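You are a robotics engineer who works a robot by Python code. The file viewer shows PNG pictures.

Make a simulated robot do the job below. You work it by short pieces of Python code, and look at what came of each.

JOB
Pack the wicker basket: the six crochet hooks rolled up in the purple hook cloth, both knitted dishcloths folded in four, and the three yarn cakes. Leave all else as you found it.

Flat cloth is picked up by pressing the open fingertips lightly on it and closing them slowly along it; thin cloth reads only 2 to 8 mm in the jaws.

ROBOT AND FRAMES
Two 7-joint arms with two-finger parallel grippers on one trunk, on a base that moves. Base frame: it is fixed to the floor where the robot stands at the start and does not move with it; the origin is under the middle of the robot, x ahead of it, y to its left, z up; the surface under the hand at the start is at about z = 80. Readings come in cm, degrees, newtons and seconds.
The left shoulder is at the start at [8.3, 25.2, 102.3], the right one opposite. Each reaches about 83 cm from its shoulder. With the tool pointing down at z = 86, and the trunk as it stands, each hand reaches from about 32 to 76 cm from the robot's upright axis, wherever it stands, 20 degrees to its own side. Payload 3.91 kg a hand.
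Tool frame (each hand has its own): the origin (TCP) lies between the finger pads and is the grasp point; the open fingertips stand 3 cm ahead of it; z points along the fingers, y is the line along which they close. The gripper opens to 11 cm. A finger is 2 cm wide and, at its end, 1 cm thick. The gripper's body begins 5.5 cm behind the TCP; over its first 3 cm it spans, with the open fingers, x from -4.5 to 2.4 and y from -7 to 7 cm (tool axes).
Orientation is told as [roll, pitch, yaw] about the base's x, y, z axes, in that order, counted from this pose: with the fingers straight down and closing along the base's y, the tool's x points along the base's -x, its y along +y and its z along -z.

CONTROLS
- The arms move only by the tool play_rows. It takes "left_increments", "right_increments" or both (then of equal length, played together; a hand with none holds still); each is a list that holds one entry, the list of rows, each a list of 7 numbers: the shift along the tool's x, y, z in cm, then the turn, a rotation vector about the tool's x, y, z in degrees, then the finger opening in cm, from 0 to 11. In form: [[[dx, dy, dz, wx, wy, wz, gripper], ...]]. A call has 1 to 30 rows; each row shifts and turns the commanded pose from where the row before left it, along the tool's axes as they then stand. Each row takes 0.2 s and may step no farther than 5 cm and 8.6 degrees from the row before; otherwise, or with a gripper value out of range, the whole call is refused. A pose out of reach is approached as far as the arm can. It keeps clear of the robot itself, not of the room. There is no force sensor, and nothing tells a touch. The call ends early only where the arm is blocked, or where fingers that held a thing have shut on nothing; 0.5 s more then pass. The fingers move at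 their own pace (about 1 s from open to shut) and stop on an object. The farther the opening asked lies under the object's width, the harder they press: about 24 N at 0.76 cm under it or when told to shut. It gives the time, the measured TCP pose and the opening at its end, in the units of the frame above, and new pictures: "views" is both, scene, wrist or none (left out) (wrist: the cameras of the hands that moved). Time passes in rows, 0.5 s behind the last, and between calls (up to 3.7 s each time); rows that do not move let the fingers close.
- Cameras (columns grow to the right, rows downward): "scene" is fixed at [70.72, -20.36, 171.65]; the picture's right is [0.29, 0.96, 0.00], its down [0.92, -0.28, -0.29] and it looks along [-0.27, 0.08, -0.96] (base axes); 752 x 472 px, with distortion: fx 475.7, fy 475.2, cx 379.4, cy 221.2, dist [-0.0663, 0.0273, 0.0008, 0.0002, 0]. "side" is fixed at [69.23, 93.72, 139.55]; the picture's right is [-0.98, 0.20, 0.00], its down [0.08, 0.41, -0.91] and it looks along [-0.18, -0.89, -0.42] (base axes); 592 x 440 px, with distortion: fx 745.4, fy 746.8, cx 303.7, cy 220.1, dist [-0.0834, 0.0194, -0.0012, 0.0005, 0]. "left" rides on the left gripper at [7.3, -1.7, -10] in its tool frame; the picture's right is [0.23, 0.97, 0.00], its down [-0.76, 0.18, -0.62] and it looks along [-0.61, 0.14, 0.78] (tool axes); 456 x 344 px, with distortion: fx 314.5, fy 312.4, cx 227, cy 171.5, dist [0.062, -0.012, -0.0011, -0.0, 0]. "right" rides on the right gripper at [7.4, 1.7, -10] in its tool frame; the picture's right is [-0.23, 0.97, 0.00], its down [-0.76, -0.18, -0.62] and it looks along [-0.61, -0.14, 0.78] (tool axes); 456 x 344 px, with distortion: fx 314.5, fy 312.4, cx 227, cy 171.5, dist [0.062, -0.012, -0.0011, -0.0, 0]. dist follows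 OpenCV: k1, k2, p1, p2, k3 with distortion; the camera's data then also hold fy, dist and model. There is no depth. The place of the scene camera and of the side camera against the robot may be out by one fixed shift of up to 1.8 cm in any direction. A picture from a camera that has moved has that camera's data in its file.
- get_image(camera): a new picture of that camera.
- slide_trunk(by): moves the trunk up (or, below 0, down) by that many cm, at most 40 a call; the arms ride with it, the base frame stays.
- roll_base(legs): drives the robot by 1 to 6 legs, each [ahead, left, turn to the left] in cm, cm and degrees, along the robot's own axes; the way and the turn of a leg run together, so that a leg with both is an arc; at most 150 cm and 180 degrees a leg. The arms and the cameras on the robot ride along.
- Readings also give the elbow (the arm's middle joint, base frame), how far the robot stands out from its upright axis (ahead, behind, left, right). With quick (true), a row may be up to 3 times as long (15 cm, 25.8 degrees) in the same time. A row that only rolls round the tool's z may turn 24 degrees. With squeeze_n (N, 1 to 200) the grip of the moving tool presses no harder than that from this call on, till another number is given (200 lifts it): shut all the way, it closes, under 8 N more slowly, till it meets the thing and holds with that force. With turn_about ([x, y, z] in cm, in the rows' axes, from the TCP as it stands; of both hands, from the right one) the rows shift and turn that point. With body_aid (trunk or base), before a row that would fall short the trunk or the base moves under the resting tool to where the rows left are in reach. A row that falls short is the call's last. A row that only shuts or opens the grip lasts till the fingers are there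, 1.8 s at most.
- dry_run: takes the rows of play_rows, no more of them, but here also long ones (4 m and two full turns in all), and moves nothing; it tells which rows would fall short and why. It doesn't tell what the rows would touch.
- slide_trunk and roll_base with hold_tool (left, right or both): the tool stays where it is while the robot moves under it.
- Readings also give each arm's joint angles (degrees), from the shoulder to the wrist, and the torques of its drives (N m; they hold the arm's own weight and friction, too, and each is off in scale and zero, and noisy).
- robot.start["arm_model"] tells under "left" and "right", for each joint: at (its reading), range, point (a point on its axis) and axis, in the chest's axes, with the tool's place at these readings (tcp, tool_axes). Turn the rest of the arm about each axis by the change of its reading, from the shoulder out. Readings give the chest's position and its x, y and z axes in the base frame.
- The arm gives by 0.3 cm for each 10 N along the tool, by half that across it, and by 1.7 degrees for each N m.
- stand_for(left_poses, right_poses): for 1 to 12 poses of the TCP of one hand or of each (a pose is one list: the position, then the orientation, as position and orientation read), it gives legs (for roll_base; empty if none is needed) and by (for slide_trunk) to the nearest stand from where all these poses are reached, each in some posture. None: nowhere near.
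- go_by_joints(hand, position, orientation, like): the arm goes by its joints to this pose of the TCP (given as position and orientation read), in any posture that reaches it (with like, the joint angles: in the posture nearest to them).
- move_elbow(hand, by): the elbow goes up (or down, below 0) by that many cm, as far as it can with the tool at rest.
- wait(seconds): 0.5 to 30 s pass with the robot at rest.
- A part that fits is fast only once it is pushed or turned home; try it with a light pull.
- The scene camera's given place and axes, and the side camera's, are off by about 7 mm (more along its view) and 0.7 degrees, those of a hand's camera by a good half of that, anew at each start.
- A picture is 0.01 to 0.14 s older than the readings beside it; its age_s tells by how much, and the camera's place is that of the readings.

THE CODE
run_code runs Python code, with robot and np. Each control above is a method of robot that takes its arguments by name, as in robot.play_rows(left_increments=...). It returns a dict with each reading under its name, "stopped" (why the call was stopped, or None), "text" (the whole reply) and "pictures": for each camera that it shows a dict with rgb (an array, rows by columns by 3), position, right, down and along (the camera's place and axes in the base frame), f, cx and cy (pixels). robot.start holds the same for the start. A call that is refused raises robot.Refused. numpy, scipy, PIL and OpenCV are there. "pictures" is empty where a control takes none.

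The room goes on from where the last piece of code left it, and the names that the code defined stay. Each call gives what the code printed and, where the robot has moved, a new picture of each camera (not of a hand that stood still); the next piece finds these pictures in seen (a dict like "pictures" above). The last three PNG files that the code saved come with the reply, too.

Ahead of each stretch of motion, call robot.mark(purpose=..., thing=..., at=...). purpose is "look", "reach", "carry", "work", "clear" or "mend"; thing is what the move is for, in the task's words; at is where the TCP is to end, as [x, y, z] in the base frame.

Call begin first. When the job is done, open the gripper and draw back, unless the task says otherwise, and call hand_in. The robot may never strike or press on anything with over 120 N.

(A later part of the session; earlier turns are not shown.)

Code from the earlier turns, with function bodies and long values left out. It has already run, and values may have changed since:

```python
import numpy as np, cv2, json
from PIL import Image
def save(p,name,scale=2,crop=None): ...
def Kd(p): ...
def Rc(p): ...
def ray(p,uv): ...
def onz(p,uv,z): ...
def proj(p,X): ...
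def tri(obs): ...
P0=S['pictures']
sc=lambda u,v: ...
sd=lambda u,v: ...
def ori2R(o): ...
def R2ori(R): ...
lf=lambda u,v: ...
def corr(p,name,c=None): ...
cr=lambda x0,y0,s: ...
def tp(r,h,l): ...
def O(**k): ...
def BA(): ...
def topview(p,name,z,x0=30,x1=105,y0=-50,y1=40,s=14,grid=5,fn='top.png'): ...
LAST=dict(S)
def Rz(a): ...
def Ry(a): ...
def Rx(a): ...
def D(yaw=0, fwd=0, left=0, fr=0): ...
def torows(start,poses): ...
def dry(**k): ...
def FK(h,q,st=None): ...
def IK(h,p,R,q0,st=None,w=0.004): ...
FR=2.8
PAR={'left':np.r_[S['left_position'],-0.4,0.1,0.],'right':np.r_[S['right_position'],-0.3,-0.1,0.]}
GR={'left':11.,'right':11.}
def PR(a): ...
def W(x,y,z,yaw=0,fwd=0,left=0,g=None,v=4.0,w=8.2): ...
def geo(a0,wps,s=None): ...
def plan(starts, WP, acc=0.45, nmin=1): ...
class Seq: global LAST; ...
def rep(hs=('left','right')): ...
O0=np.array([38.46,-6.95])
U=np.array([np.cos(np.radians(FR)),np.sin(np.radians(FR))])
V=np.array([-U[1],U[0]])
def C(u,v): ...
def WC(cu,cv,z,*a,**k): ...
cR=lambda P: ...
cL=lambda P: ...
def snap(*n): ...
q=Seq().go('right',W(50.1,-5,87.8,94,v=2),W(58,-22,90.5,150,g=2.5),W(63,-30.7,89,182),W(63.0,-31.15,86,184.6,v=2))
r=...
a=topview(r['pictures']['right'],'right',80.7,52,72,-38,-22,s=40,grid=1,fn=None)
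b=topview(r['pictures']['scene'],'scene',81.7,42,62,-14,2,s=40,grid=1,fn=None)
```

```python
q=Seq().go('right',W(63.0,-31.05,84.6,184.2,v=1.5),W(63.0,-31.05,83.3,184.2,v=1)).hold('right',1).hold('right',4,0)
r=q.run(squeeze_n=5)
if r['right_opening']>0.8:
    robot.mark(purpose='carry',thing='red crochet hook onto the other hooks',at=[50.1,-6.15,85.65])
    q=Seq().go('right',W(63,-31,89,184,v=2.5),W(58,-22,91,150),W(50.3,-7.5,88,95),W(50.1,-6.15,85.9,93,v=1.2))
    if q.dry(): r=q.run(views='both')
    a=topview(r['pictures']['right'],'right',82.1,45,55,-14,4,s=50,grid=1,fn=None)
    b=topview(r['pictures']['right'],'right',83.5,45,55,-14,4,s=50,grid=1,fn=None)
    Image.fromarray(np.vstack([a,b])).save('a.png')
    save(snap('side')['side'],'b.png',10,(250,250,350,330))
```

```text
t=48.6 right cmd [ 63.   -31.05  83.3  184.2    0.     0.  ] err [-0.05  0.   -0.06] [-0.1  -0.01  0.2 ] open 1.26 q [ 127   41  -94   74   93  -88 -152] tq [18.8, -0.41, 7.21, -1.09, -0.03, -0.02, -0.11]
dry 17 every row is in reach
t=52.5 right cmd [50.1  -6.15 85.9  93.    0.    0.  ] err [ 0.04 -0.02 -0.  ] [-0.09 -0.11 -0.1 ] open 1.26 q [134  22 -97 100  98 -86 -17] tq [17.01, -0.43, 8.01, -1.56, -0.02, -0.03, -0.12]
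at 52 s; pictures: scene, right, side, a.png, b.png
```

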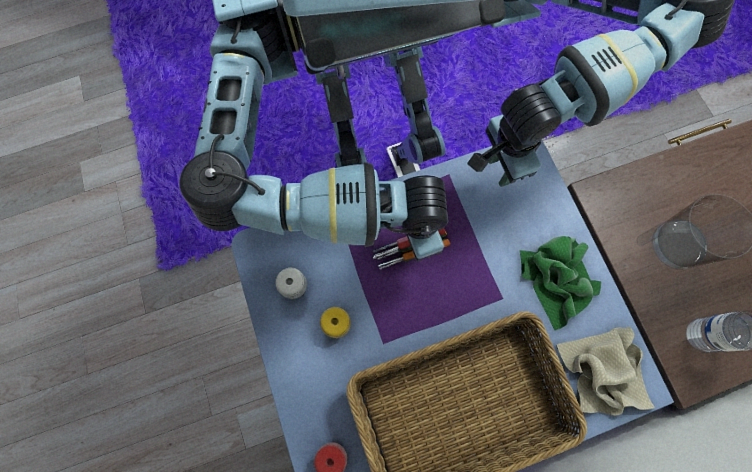

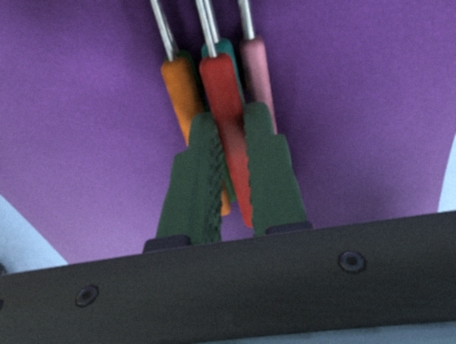

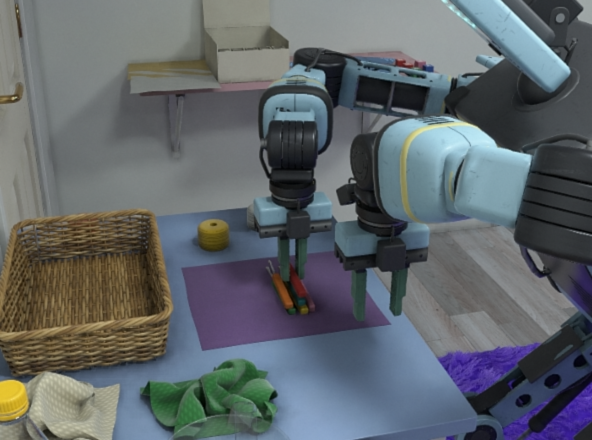

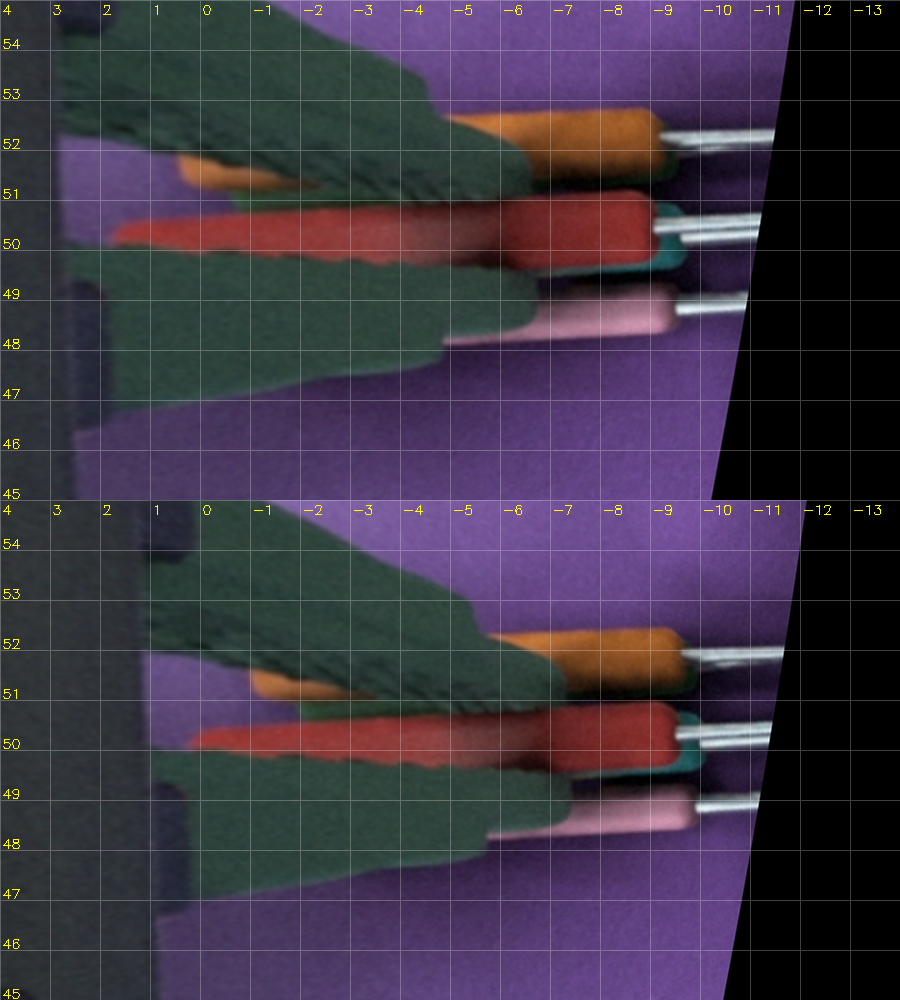

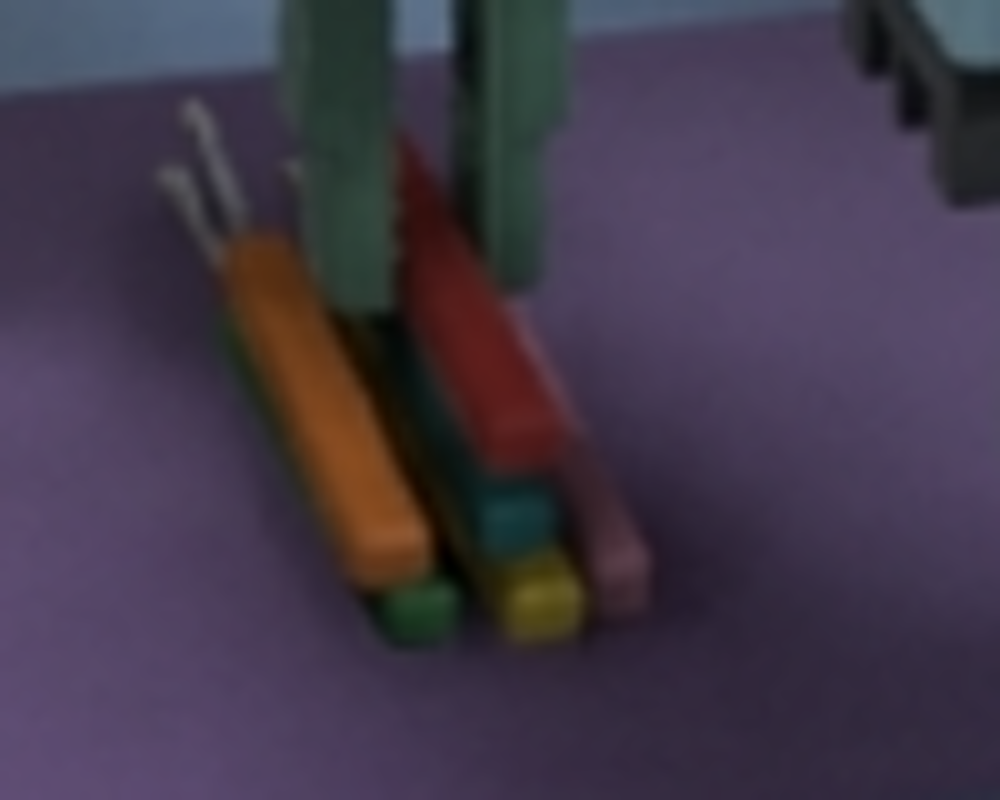

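```python
q=Seq().go('right',W(50.1,-6.15,85.62,93,v=.5)).hold('right',1).hold('right',3,2.0)
r=q.run()
robot.mark(purpose='reach',thing='near edge of the purple hook cloth',at=[*C(2.2,-9.3),83.1])
q=Seq().go('right',W(50.0,-6.3,87.8,93,v=2),WC(3,-9.3,87,92.8,g=3.0),WC(2.2,-9.3,85,92.8,v=1.5))
q.hold('left',4).go('left',WC(2.2,10,87,92.8,g=3.0,v=3),WC(2.2,9.3,85,92.8,v=1.5))
if q.dry(): r=q.run(views='both')
def topc(p,name,z,u0,u1,v0,v1,s=30,grid=2):
    # top view in the cloth frame (up = u, left = v)
    p=corr(p,name);H=int((u1-u0)*s);Wd=int((v1-v0)*s)
    UU,VV=np.meshgrid(u1-(np.arange(H)+.5)/s,v1-(np.arange(Wd)+.5)/s,indexing='ij')
    XY=O0+UU.reshape(-1,1)*U+VV.reshape(-1,1)*V
    uv=proj(p,np.c_[XY,np.full(len(XY),z)]).reshape(H,Wd,2).astype(np.float32)
    im=cv2.remap(p['rgb'],uv[...,0],uv[...,1],cv2.INTER_CUBIC);ov=im.copy()
    us=range(int(np.ceil(u0/grid)*grid),int(u1)+1,grid);vs=range(int(np.ceil(v0/grid)*grid),int(v1)+1,grid)
    for x in us: cv2.line(ov,(0,int((u1-x)*s)),(Wd,int((u1-x)*s)),(255,255,255),1)
    for y in vs: cv2.line(ov,(int((v1-y)*s),0),(int((v1-y)*s),H),(255,255,255),1)
    im=cv2.addWeighted(im,.8,ov,.2,0)
    for x in us: cv2.putText(im,str(x),(2,int((u1-x)*s)-2),0,.45,(255,255,0),1)
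    for y in vs: cv2.putText(im,str(y),(int((v1-y)*s)+2,14),0,.45,(255,255,0),1)
    return im
pp=r['pictures']
a=topc(pp['left'],'left',80.15,-4,10,2,18,s=40,grid=1);b=topc(pp['right'],'right',80.15,-4,10,-16,0,s=40,grid=1)
Image.fromarray(np.hstack([a,b])).save('a.png')
save(snap('side')['side'],'b.png',5,(170,230,420,370))
```

```text
t=53.7 right cmd [50.1  -6.15 85.62 93.    0.    0.  ] err [ 0.04 -0.02 -0.02] [-0.1  -0.01  0.  ] open 1.96 q [133  22 -97 100  97 -85 -17] tq [17.95, -0.15, 8.43, -1.36, -0.03, 0.02, -0.09]
dry 11 every row is in reach
t=56.4 left cmd [40.2   2.45 85.   92.8   0.    0.  ] err [-0.04 -0.02  0.03] [0.19 0.21 0.  ] open 2.98 q [ 146   16 -108  116  -76   71    6] tq [13.41, 0.3, 6.59, -0.97, -0.15, -0.45, 0.32]
t=56.4 right cmd [ 41.11 -16.13  85.    92.8    0.     0.  ] err [0.01 0.01 0.03] [-0.09 -0.1   0.2 ] open 2.96 q [136  44 -99 127  96 -84 -11] tq [13.75, -0.94, 6.87, -0.71, 0.01, -0.03, -0.05]
at 56 s; pictures: scene, right, left, side, a.png, b.png
```

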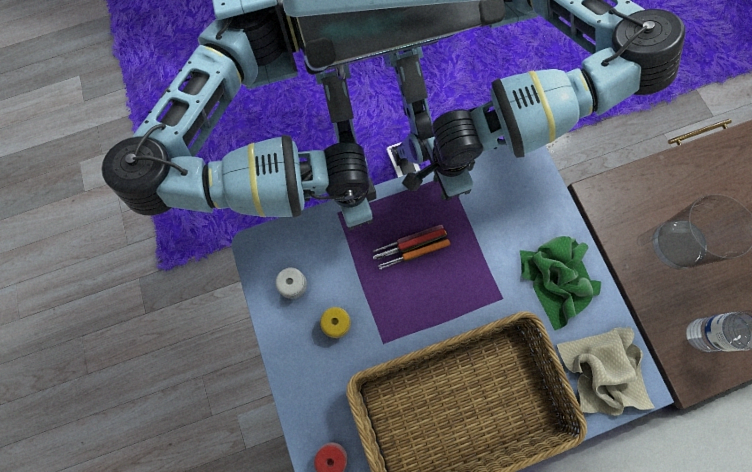

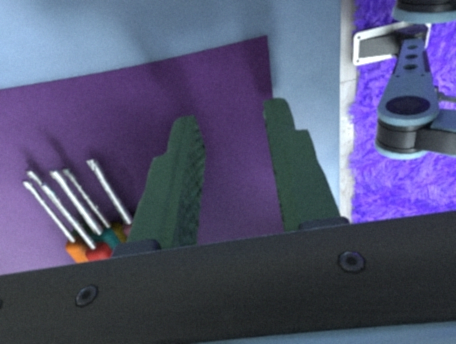

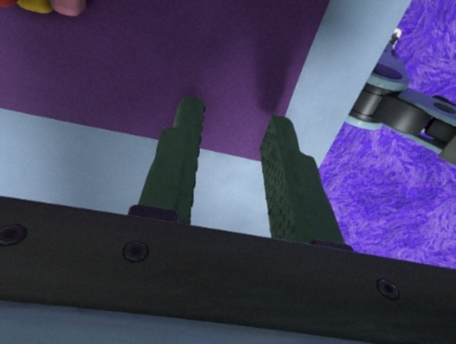

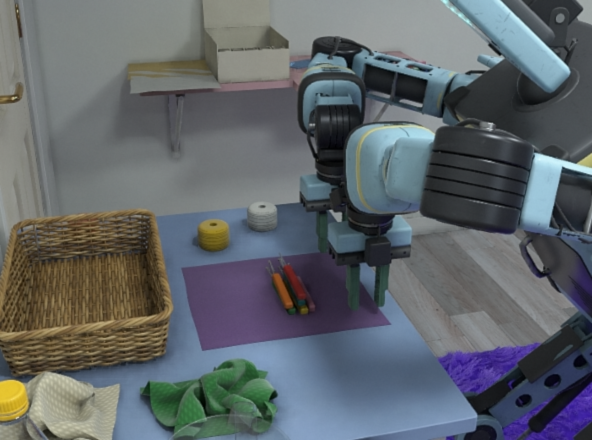

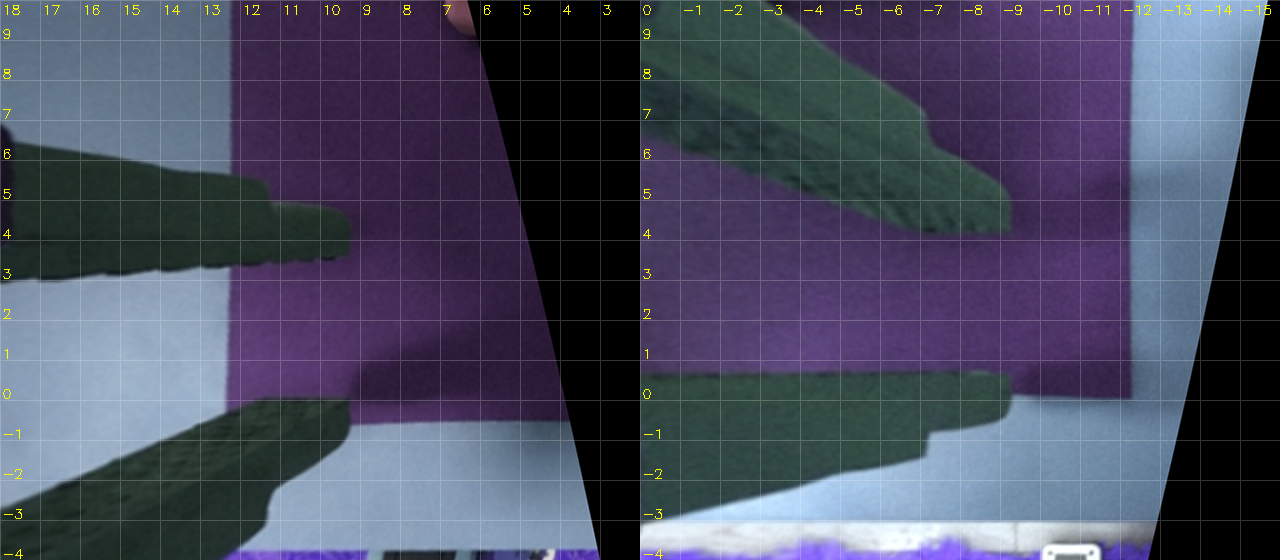

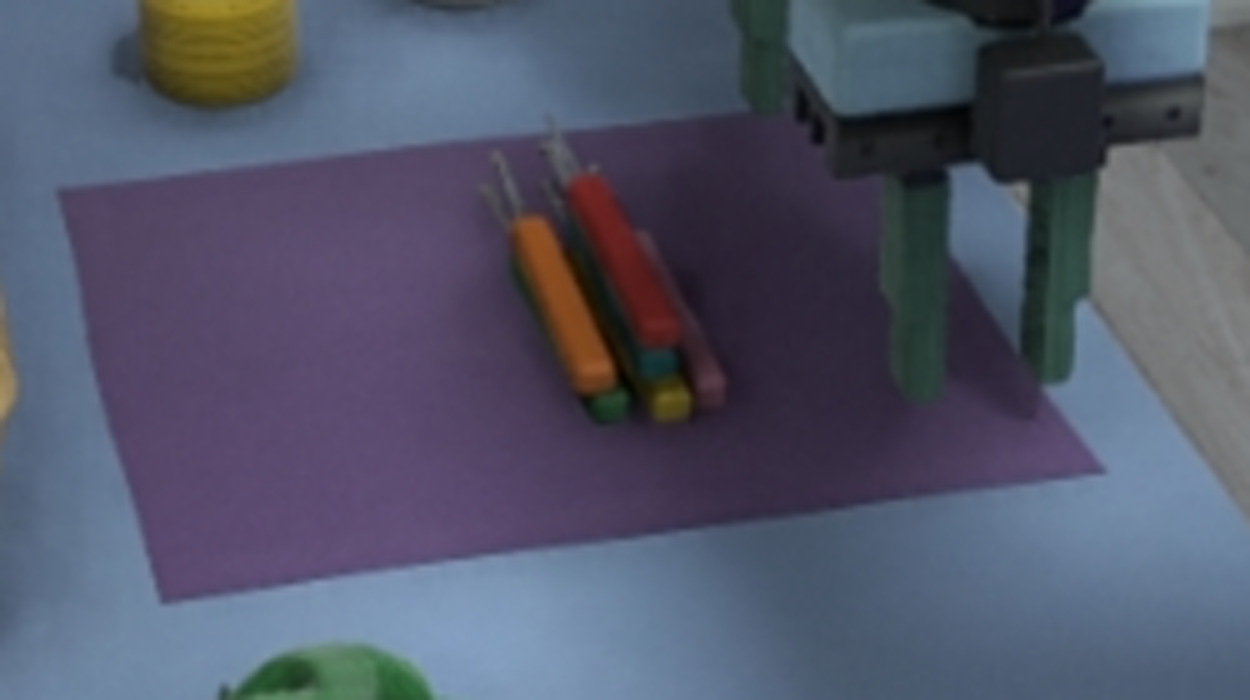

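```python
robot.mark(purpose='reach',thing='near edge of the purple hook cloth',at=[*C(3.9,-9.3),83.1])
uL,uR=1.75,2.45
q=Seq().both([WC(uL,9.3,83.05,92.8,v=.8)],[WC(uR,-9.3,83.1,92.8,v=.8)])
r=q.run(squeeze_n=24)
q=Seq()
for i,g in enumerate([2.5,2.0,1.5,1.0,0.5,0,0,0]):
    d=min(1.4,0.25*(i+2))
    q.r['left'].append((WC(uL+d,9.3,83.05,92.8)['a'],g));q.r['right'].append((WC(uR+d,-9.3,83.1,92.8)['a'],g))
r=q.run(views='both')
save(r['pictures']['left'],'a.png',2.5,(100,0,400,260));save(r['pictures']['right'],'c.png',2.5,(100,0,400,260))
save(snap('side')['side'],'b.png',5,(170,230,420,370))
```

```text
t=57.5 left cmd [39.75  2.42 83.05 92.8   0.    0.  ] err [-0.07 -0.    0.17] [0.09 0.1  0.  ] open 2.96 q [ 145   16 -110  117  -78   69    8] tq [11.84, -0.75, 5.4, -0.77, 0.21, -0.43, 0.18]
t=57.5 right cmd [ 41.36 -16.12  83.1   92.8    0.     0.  ] err [-0.02 -0.    0.1 ] [-0.2  -0.01  0.2 ] open 2.96 q [ 133   43 -100  126   93  -83  -11] tq [12.93, -0.17, 6.24, -0.83, -0.15, -0.06, -0.09]
t=59.7 left cmd [41.15  2.49 83.05 92.8   0.    0.  ] err [-0.06 -0.02  0.19] [-0.01  0.2  -0.2 ] open 0.17 q [ 144   16 -110  114  -77   70    5] tq [12.62, -0.84, 5.74, -1.38, -0.25, -0.38, 0.24]
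t=59.7 right cmd [ 42.76 -16.05  83.1   92.8    0.     0.  ] err [ 0.   -0.01  0.1 ] [-0.1  0.1 -0.2] open 0.17 q [ 133   43 -100  123   93  -84  -13] tq [12.62, -0.75, 5.78, -0.71, 0.03, 0.04, -0.07]
at 60 s; pictures: scene, right, left, side, a.png, c.png, b.png
```

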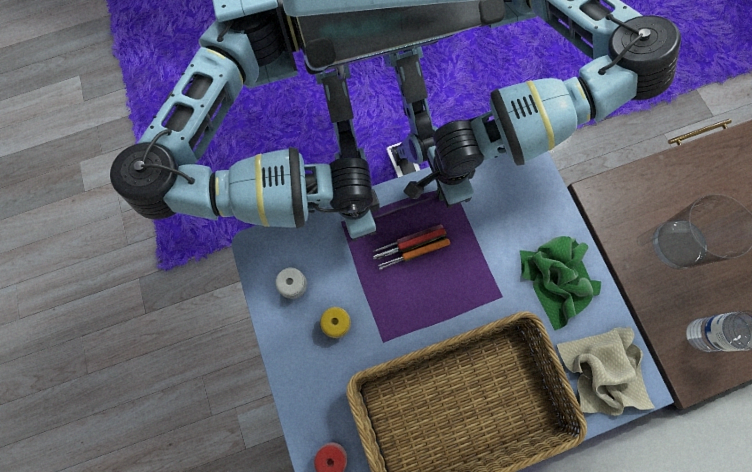

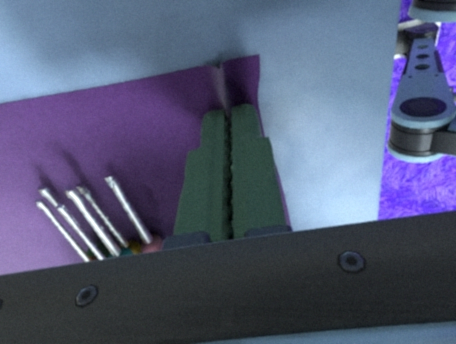

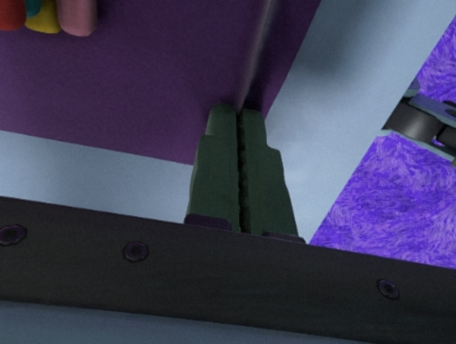

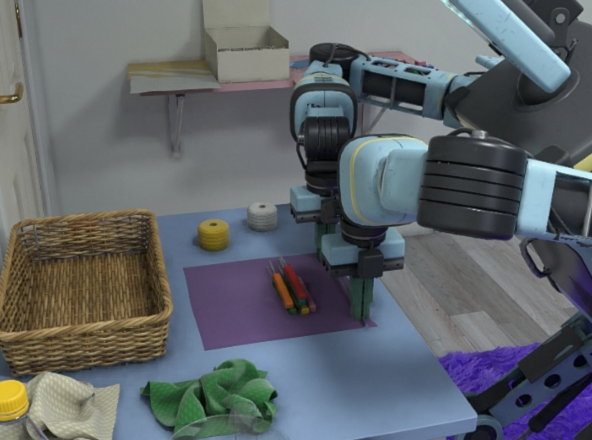

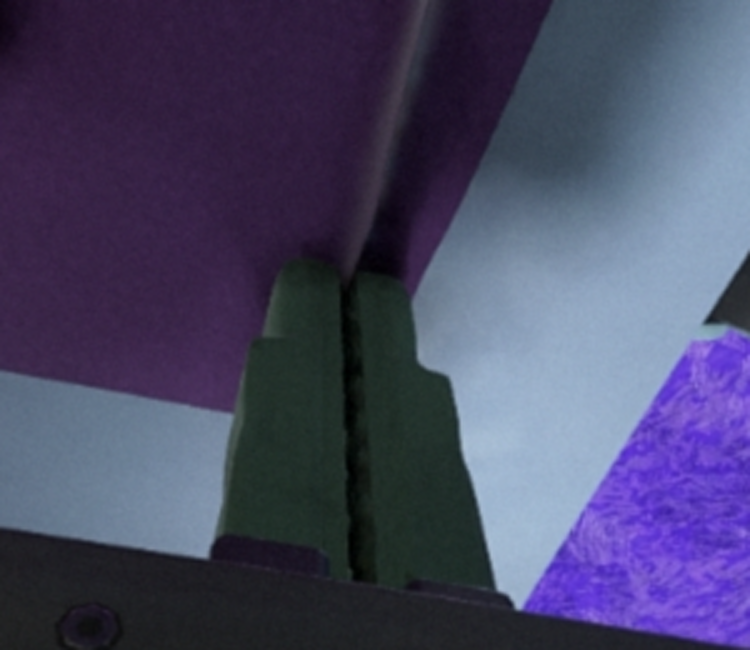

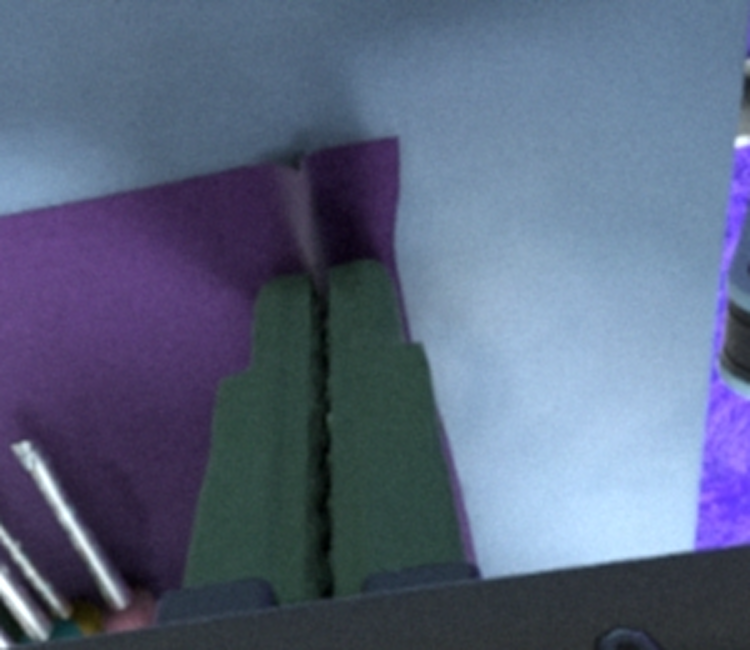

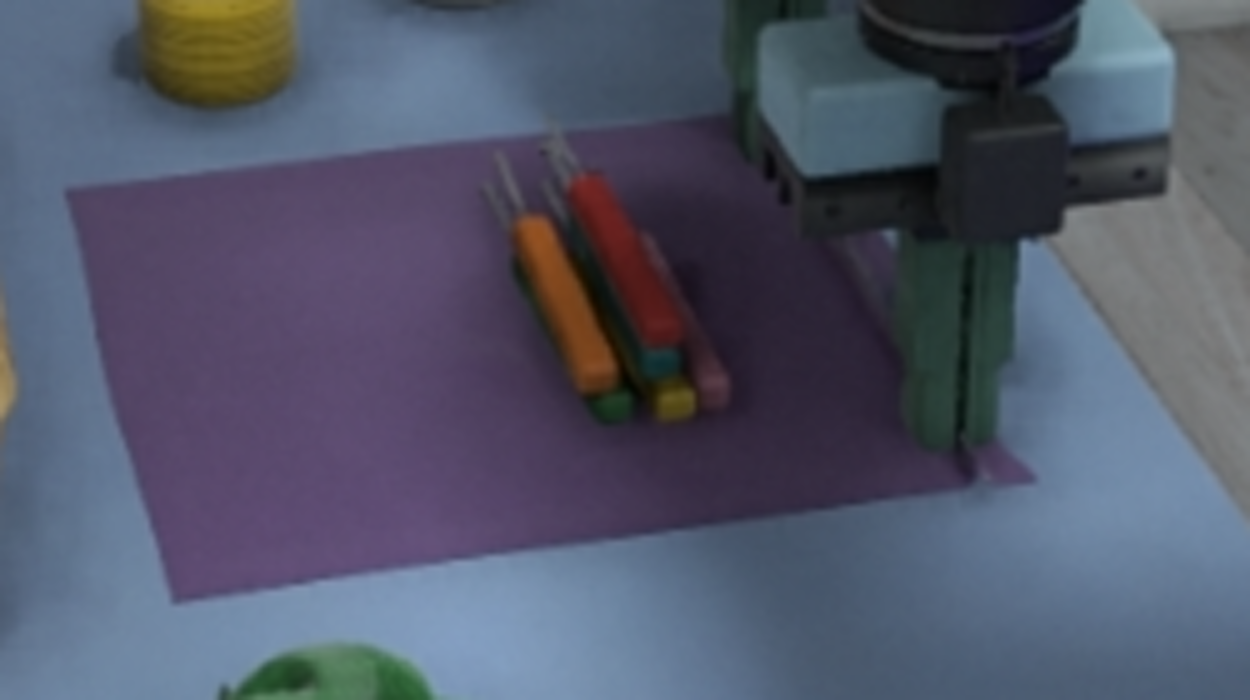

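```python
def TIP(cu,cv,z,yaw=92.8,fwd=0,left=0,e=3,**k):
    p=np.r_[C(cu,cv),z]-D(yaw,fwd,left,FR)[:,2]*e
    return W(*p,yaw,fwd,left,**k)
path=[(4.5,82.1,0),(6.2,84.4,8),(9.0,85.8,18),(11.8,85.5,27),(13.6,84.2,35),(14.5,83.0,35)]
robot.mark(purpose='work',thing='fold the purple hook cloth over the hooks',at=list(TIP(14.5,-9.3,83,fwd=35)['a'][:3]))
q=Seq().both([TIP(u-.6,9.3,z,fwd=f,v=1.5) for u,z,f in path],[TIP(u,-9.3,z,fwd=f,v=1.5) for u,z,f in path])
if q.dry(): r=q.run(views='both')
save(snap('side')['side'],'b.png',5,(170,230,420,370))
Image.fromarray(topc(r['pictures']['scene'],'scene',81,0,30,-16,16)).save('a.png')
```

```text
dry 12 every row is in reach
t=62.6 left cmd [53.61  3.1  85.46 92.8  35.    0.  ] err [-0.06 -0.01 -0.04] [ 0.02 -0.3   0.2 ] open 0.17 q [ 130    4 -104   53  -51  104  -38] tq [19.3, 0.99, 4.96, -0.56, 0.3, 0.02, 0.29]
t=62.6 right cmd [ 55.12 -15.45  85.46  92.8   35.     0.  ] err [ 0.   -0.   -0.08] [-0.2  -0.01 -0.1 ] open 0.17 q [ 130   18 -103   59  122 -110  -50] tq [20.35, 0.05, 6.12, -1.55, 0.06, -0.61, -0.13]
at 63 s; pictures: scene, right, left, side, b.png, a.png
```

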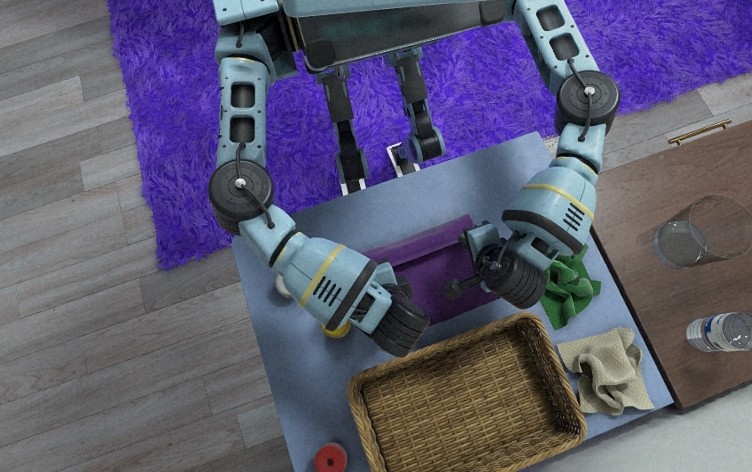

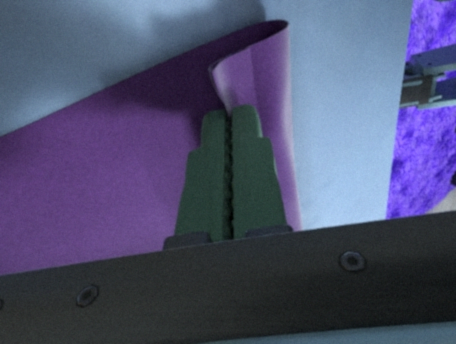

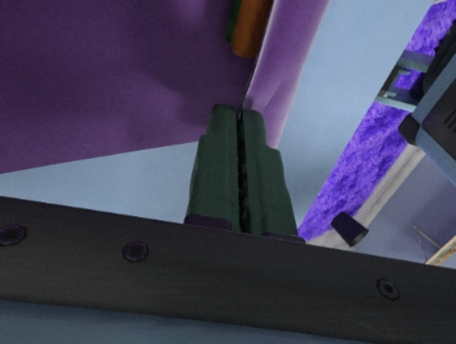

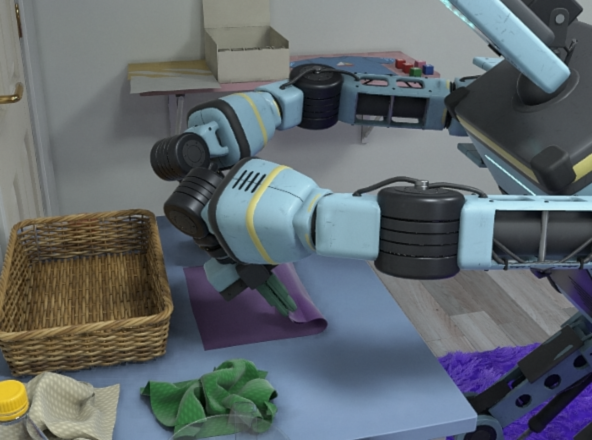

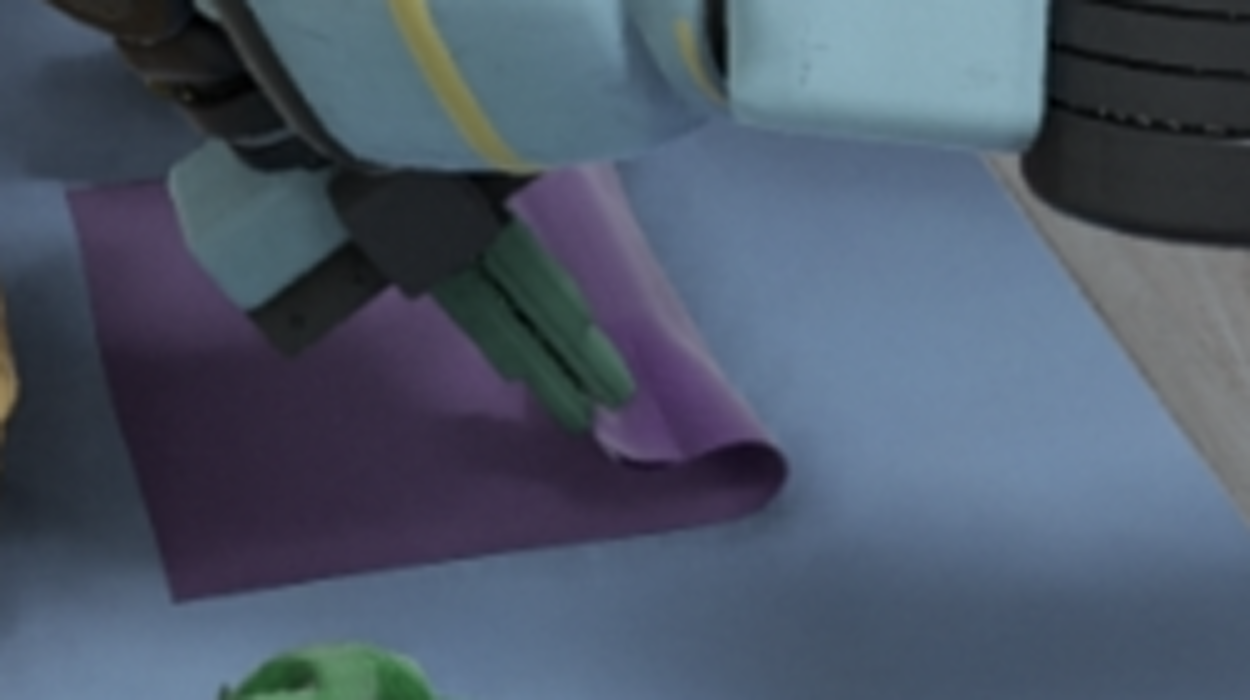

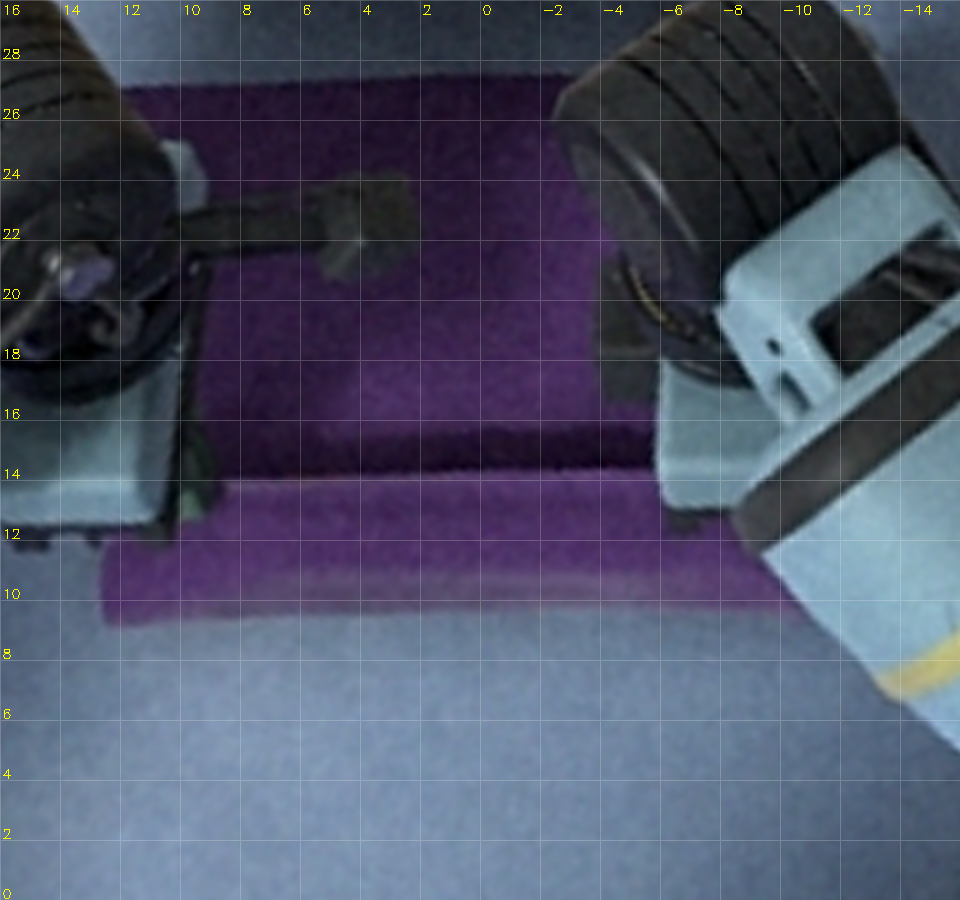

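```python
def chk(h,w,q0=None):
    a=w['a'];q0=LAST[h+'_joint angles'] if q0 is None else q0
    qq,e=IK(h,a[:3],PR(a),q0);pts=FK(h,qq)[2]
    return qq,e,pts
for xr in (4,6,8):
  for lean in (15,25):
    for h,sg in(('left',1),('right',-1)):
        q0=LAST[h+'_joint angles'];out=[]
        for f in (35,70,80,35,0,-35,-70,-80):
            qq,e,pts=chk(h,TIP(xr,1.1+sg*1.35,86,fwd=f,left=sg*lean,e=1.5),q0);q0=qq
            if abs(f)>=70: print(xr,lean,h,f,'err %.2f'%e,np.round(qq).astype(int),'elbow',pts[3].round(),'wrist',pts[5].round())
```

```text
4 15 left 70 err 0.00 [116   6 -94  62 -27 101 -18] elbow [41. 26. 97.] wrist [61.  2. 93.]
4 15 left 80 err 0.00 [113   4 -93  55 -21 107 -16] elbow [41. 24. 95.] wrist [62.  2. 89.]
4 15 left -70 err 0.00 [ 140   -5 -119  134 -154  106   49] elbow [ 40.  20. 110.] wrist [24.  0. 93.]
4 15 left -80 err 0.00 [ 140  -11 -125  132 -160  114   52] elbow [ 40.  17. 109.] wrist [23.  0. 89.]
4 15 right 70 err 0.00 [ 119   19  -97   71  153 -109  -24] elbow [ 41. -33.  98.] wrist [ 61. -11.  93.]
4 15 right 80 err 0.00 [ 116   17 -100   66  160 -114  -23] elbow [ 41. -32.  97.] wrist [ 62. -11.  89.]
4 15 right -70 err 3.81 [ 126   20 -120  143    0 -106   29] elbow [ 40. -34. 101.] wrist [ 26. -10.  91.]
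4 15 right -80 err 2.66 [ 129   15 -134  143  -14 -113   35] elbow [ 41. -32. 102.] wrist [ 24. -11.  87.]
4 25 left 70 err 0.00 [115  13 -92  71 -26  90 -16] elbow [41. 30. 96.] wrist [59.  5. 92.]
4 25 left 80 err 0.00 [111  11 -91  66 -20  95 -14] elbow [41. 29. 94.] wrist [60.  5. 89.]
4 25 left -70 err 0.01 [ 145   -3 -125  138 -163   96   54] elbow [ 40.  21. 112.] wrist [24.  3. 92.]
4 25 left -80 err 0.00 [ 152  -16 -135  136 -163  103   66] elbow [ 37.  14. 115.] wrist [24.  3. 89.]
4 25 right 70 err 0.00 [ 117   25  -95   77  155 -100  -23] elbow [ 39. -37.  98.] wrist [ 60. -15.  92.]
4 25 right 80 err 0.00 [ 114   23  -96   72  161 -105  -20] elbow [ 39. -36.  96.] wrist [ 61. -15.  89.]
4 25 right -70 err 4.41 [ 107   43 -106  143  -18  -73   11] elbow [ 33. -46.  93.] wrist [ 28. -15.  89.]
4 25 right -80 err 3.12 [ 106   41 -115  143  -36  -80   13] elbow [ 34. -45.  93.] wrist [ 26. -16.  86.]
6 15 left 70 err 0.01 [116   3 -94  54 -27 106 -20] elbow [41. 24. 97.] wrist [63.  2. 93.]
6 15 left 80 err 0.00 [113   0 -93  46 -22 112 -18] elbow [41. 22. 95.] wrist [64.  2. 89.]
6 15 left -70 err 0.00 [ 138   -1 -118  132 -157  103   44] elbow [ 41.  22. 108.] wrist [25.  0. 93.]
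6 15 left -80 err 0.00 [ 139   -8 -125  130 -163  111   49] elbow [ 40.  18. 109.] wrist [25.  0. 89.]
6 15 right 70 err 0.00 [ 118   16  -97   64  152 -113  -26] elbow [ 41. -32.  98.] wrist [ 63. -11.  93.]
6 15 right 80 err 0.80 [ 120   15 -105   61  163 -114  -27] elbow [ 41. -31.  99.] wrist [ 64. -12.  90.]
6 15 right -70 err 2.49 [ 127   26 -119  143    0  -97   26] elbow [ 39. -37. 102.] wrist [ 27. -11.  92.]
6 15 right -80 err 1.54 [ 127   23 -129  143  -15 -105   29] elbow [ 40. -36. 102.] wrist [ 26. -12.  88.]
6 25 left 70 err 0.00 [115  10 -91  64 -26  94 -18] elbow [41. 28. 97.] wrist [61.  5. 92.]
6 25 left 80 err 0.00 [111   8 -91  58 -21  99 -15] elbow [41. 27. 95.] wrist [62.  5. 89.]
6 25 left -70 err 0.02 [ 149   -3 -128  136 -163   91   57] elbow [ 39.  21. 114.] wrist [26.  4. 92.]
6 25 left -80 err 0.01 [ 155  -17 -137  134 -163   98   70] elbow [ 36.  14. 116.] wrist [26.  4. 89.]
6 25 right 70 err 0.00 [ 117   23  -95   70  154 -104  -24] elbow [ 40. -35.  98.] wrist [ 62. -15.  92.]
6 25 right 80 err 0.00 [ 114   20  -95   65  160 -109  -21] elbow [ 40. -34.  96.] wrist [ 63. -15.  89.]
6 25 right -70 err 2.85 [105  45 -99 143 -10 -70   6] elbow [ 33. -46.  93.] wrist [ 30. -16.  91.]
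6 25 right -80 err 1.86 [ 102   44 -105  143  -29  -74    8] elbow [ 32. -46.  92.] wrist [ 28. -16.  87.]
8 15 left 70 err 0.01 [116  -1 -93  44 -28 111 -22] elbow [41. 22. 97.] wrist [65.  2. 93.]
8 15 left 80 err 0.45 [ 121   -5 -117   38   -2  114  -29] elbow [41. 20. 99.] wrist [65.  3. 90.]
8 15 left -70 err 0.01 [ 155  -10 -128  130 -148   90   62] elbow [ 37.  17. 117.] wrist [27.  0. 93.]
8 15 left -80 err 0.00 [ 153  -16 -133  128 -153  100   65] elbow [ 37.  14. 115.] wrist [27.  0. 89.]
8 15 right 70 err 0.02 [ 125   11 -113   56  162 -114  -36] elbow [ 42. -29. 102.] wrist [ 65. -11.  93.]
8 15 right 80 err 1.80 [ 120   14 -106   57  163 -114  -28] elbow [ 41. -30.  99.] wrist [ 65. -12.  90.]
8 15 right -70 err 1.00 [ 125   31 -115  143    0  -91   21] elbow [ 38. -40. 101.] wrist [ 29. -12.  92.]
8 15 right -80 err 0.26 [ 123   30 -122  143  -15  -96   22] elbow [ 38. -40. 100.] wrist [ 27. -13.  89.]
8 25 left 70 err 0.01 [115   7 -91  56 -26  99 -19] elbow [41. 27. 97.] wrist [63.  5. 92.]
8 25 left 80 err 0.00 [112   5 -90  50 -21 104 -16] elbow [41. 25. 95.] wrist [64.  5. 89.]
8 25 left -70 err 0.03 [ 153   -4 -131  133 -163   86   60] elbow [ 38.  21. 116.] wrist [28.  4. 92.]
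8 25 left -80 err 0.01 [ 159  -18 -141  132 -163   94   74] elbow [ 35.  13. 118.] wrist [28.  4. 89.]
8 25 right 70 err 0.00 [ 117   19  -94   63  154 -108  -25] elbow [ 40. -33.  98.] wrist [ 64. -15.  92.]
8 25 right 80 err 0.00 [ 114   17  -94   56  160 -114  -22] elbow [ 40. -32.  96.] wrist [ 65. -15.  89.]
8 25 right -70 err 1.18 [104  46 -95 143  -5 -69   2] elbow [ 32. -47.  93.] wrist [ 30. -16.  92.]
8 25 right -80 err 0.45 [100  46 -98 143 -23 -71   3] elbow [ 31. -47.  91.] wrist [ 29. -16.  89.]
at 63 s; pictures: none, as the robot has not moved
```

```python
from scipy.spatial import cKDTree
def box(x,y,z,st=.6):
    g=[np.linspace(a,b,max(2,int(np.ceil((b-a)/st))+1)) for a,b in(x,y,z)]
    P=np.stack(np.meshgrid(*g,indexing='ij'),-1).reshape(-1,3)
    m=np.zeros(len(P),bool)
    for i,(a,b) in enumerate((x,y,z)): m|=(P[:,i]==a)|(P[:,i]==b)
    return P[m]
def sph(c,r,n=200):
    i=np.arange(n)+.5;ph=np.arccos(1-2*i/n);th=np.pi*(1+5**.5)*i
    return np.array(c)+r*np.c_[np.cos(th)*np.sin(ph),np.sin(th)*np.sin(ph),np.cos(ph)]
def gpts(h,a,g,fingers=True):
    sy=-1 if h=='left' else 1;g=g/2
    L=[box((-2.4,2.4),(-6.6,6.6),(-11,-5.5),1),box((-4.5,-2.4),(-1.9,1.9),(-11,-6.8),1),sph((0,0,-13),3.4),sph((0,0,-19),5.6,400),sph((8,1.9*sy,-11.2),2.0),sph((5.3,1.2*sy,-12.3),.8,30)]
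    if fingers: L+=[box((-1,1),(g,g+1),(.8,3),.35),box((-1,1),(-g-1,-g),(.8,3),.35),box((-1,1),(g,g+1.5),(-5.5,.8),.5),box((-1,1),(-g-1.5,-g),(-5.5,.8),.5)]
    return np.vstack(L)@PR(a).T+a[:3]
def clear(q,hold=None):
    # least distance between the hands, and lowest points, along a sequence
    n=max(len(v) for v in q.r.values());out=[];low={'left':[],'right':[]}
    for i in range(n):
        P={}
        for h in q.r:
            a,g=q.r[h][min(i,len(q.r[h])-1)] if q.r[h] else (PAR[h],GR[h])
            if g==0: g=LAST[h+'_opening'] if hold is None else hold
            P[h]=gpts(h,a,g);low[h].append(P[h][:,2].min())
        out.append(cKDTree(P['left']).query(P['right'])[0].min())
    print('hands apart min %.1f at row %d; lowest left %.1f right %.1f'%(min(out),np.argmin(out),min(low['left']),min(low['right'])));return out
print('rim',tri([(corr(P0['scene'],'scene'),sc(925,583)),(corr(P0['side'],'side'),sd(420,345))]),tri([(corr(P0['scene'],'scene'),sc(400,778)),(corr(P0['side'],'side'),sd(372,104))]),tri([(corr(P0['scene'],'scene'),sc(1085,950)),(corr(P0['side'],'side'),sd(5,412))]))
robot.mark(purpose='clear',thing='flap of the purple hook cloth',at=list(TIP(12.1,.3,86,left=-15)['a'][:3]))
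q=Seq().hold('both',3,3.2)
q.go('left',TIP(15.2,9.5,86.5,fwd=30,v=2),TIP(8,10,90,fwd=-5,left=8,g=6.5),TIP(3,6,90.5,fwd=-35,left=15))
q.go('right',TIP(15.8,-9.3,86.5,fwd=30,v=2),TIP(14,-6,87.5,fwd=12,left=-8,g=7,v=2,w=5),TIP(12.1,.3,86,left=-15,v=1.5,w=4))
clear(q);q.dry()
```

```text
rim (array([69.45,  7.95, 88.06]), [0.13, 0.13]) (array([ 71.37, -24.61,  87.99]), [0.09, 0.09]) (array([90.86,  9.37, 87.29]), [0.38, 0.38])
hands apart min 4.1 at row 0; lowest left 81.5 right 81.5
dry 15 every row is in reach
at 63 s; pictures: scene, side
```

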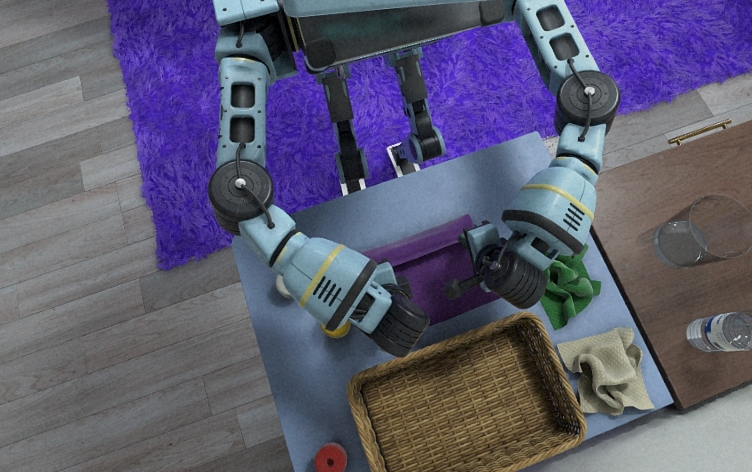

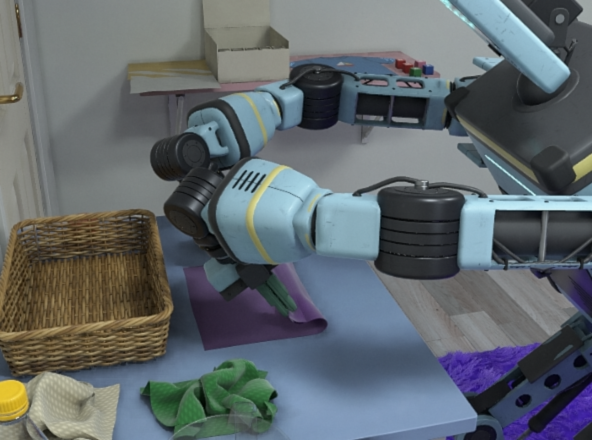

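```python
r=q.run(views='both')
def look(z=81,u=(-2,30),v=(-16,16),sidecrop=(170,230,420,370),s=28):
    p=snap('side','scene')
    save(p['side'],'b.png',5,sidecrop);Image.fromarray(topc(p['scene'],'scene',z,*u,*v,s=s)).save('a.png');return p
look();
```

```text
t=66.5 left cmd [ 39.47  -0.12  92.87  92.8  -35.    15.  ] err [-0.05 -0.04  0.03] [ 0.06  0.23 -0.01] open 6.48 q [ 151   18  -98  136 -111   77   32] tq [12.44, 0.24, 6.03, -1.86, -0.58, -0.16, 0.26]
t=66.5 right cmd [ 50.57  -6.83  88.9   92.8    0.   -15.  ] err [ 0.04 -0.01 -0.09] [-0.1   0.09  0.13] open 6.97 q [137  31 -97 102 106 -73 -23] tq [16.88, -0.55, 7.85, -2.02, 0.05, 0.24, -0.15]
at 67 s; pictures: scene, right, left, side, b.png, a.png
```

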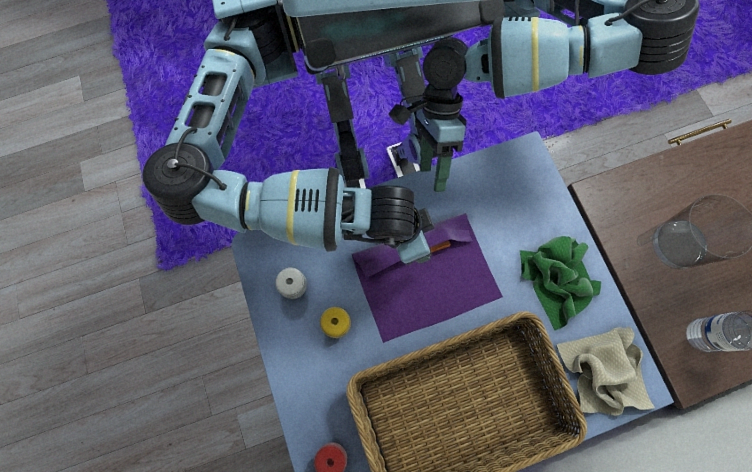

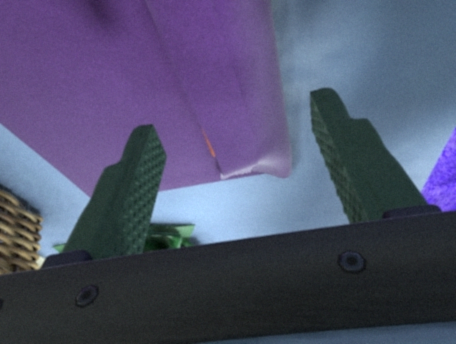

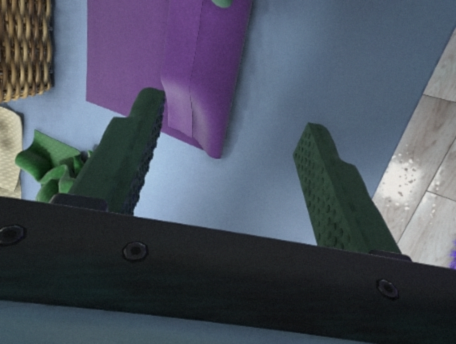

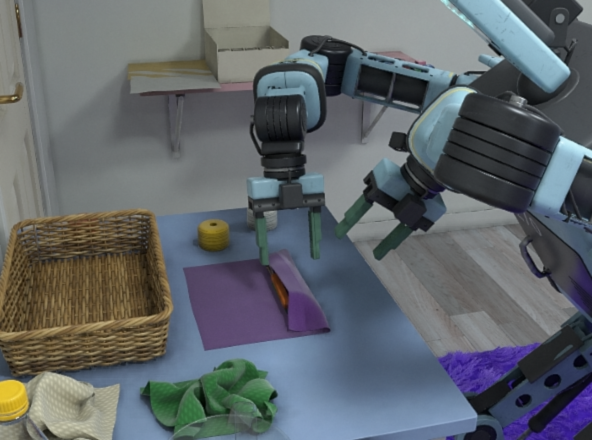

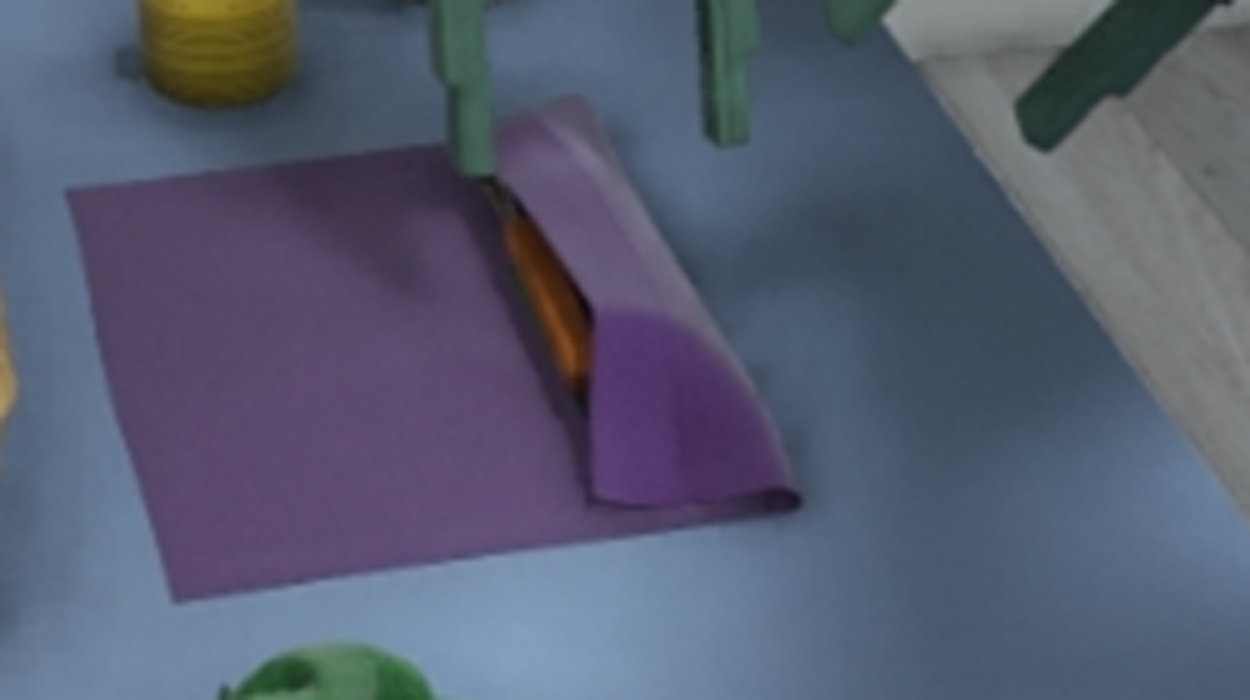

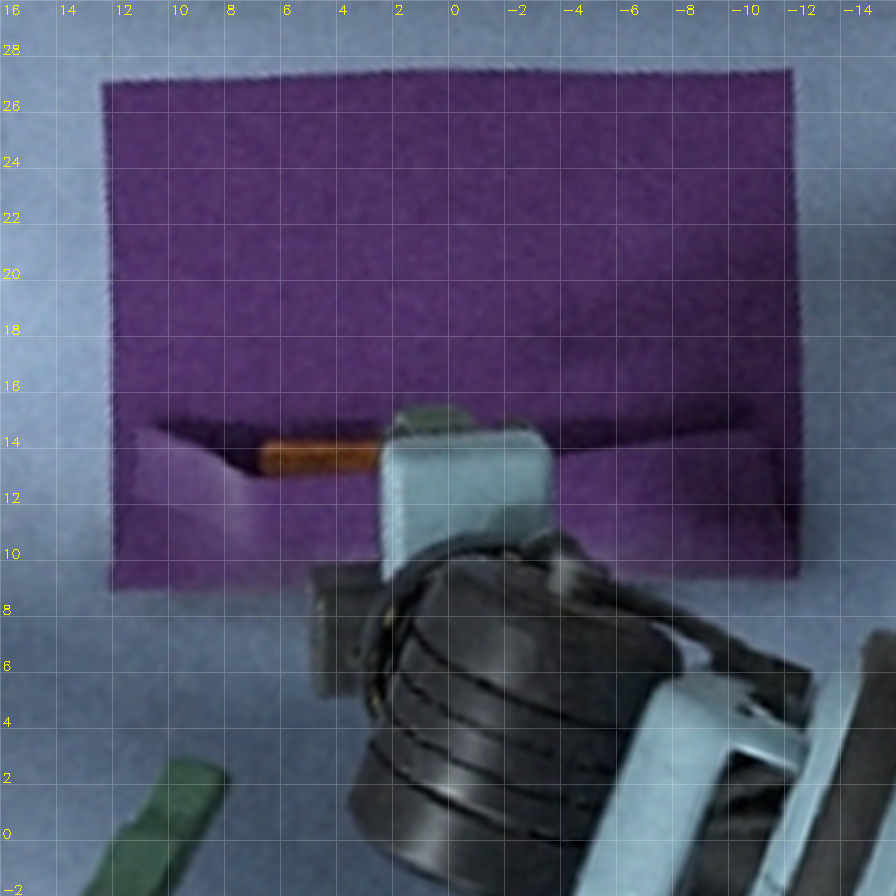

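```python
P7=snap('left','right','side','scene')
def enh(im,lo=1,hi=99.5):
    a,b=np.percentile(im,[lo,hi]);return np.clip((im.astype(float)-a)/(b-a)*255,0,255).astype(np.uint8)
def avg(cam,n=6):
    ps=[robot.get_image(camera=cam)['pictures'][cam] for _ in range(n)];p=dict(ps[0]);p['rgb']=np.mean([x['rgb'] for x in ps],0).round().astype(np.uint8);return p
save(enh(avg('right')['rgb'][0:200,110:320]),'a.png',5)
save(enh(avg('left')['rgb'][0:180,120:280]),'c.png',5)
save(enh(avg('side')['rgb'][240:345,245:345]),'b.png',10)
print(robot.get_image(camera='side')['text'])
```

```text
taken
at 67 s; pictures: a.png, c.png, b.png
```

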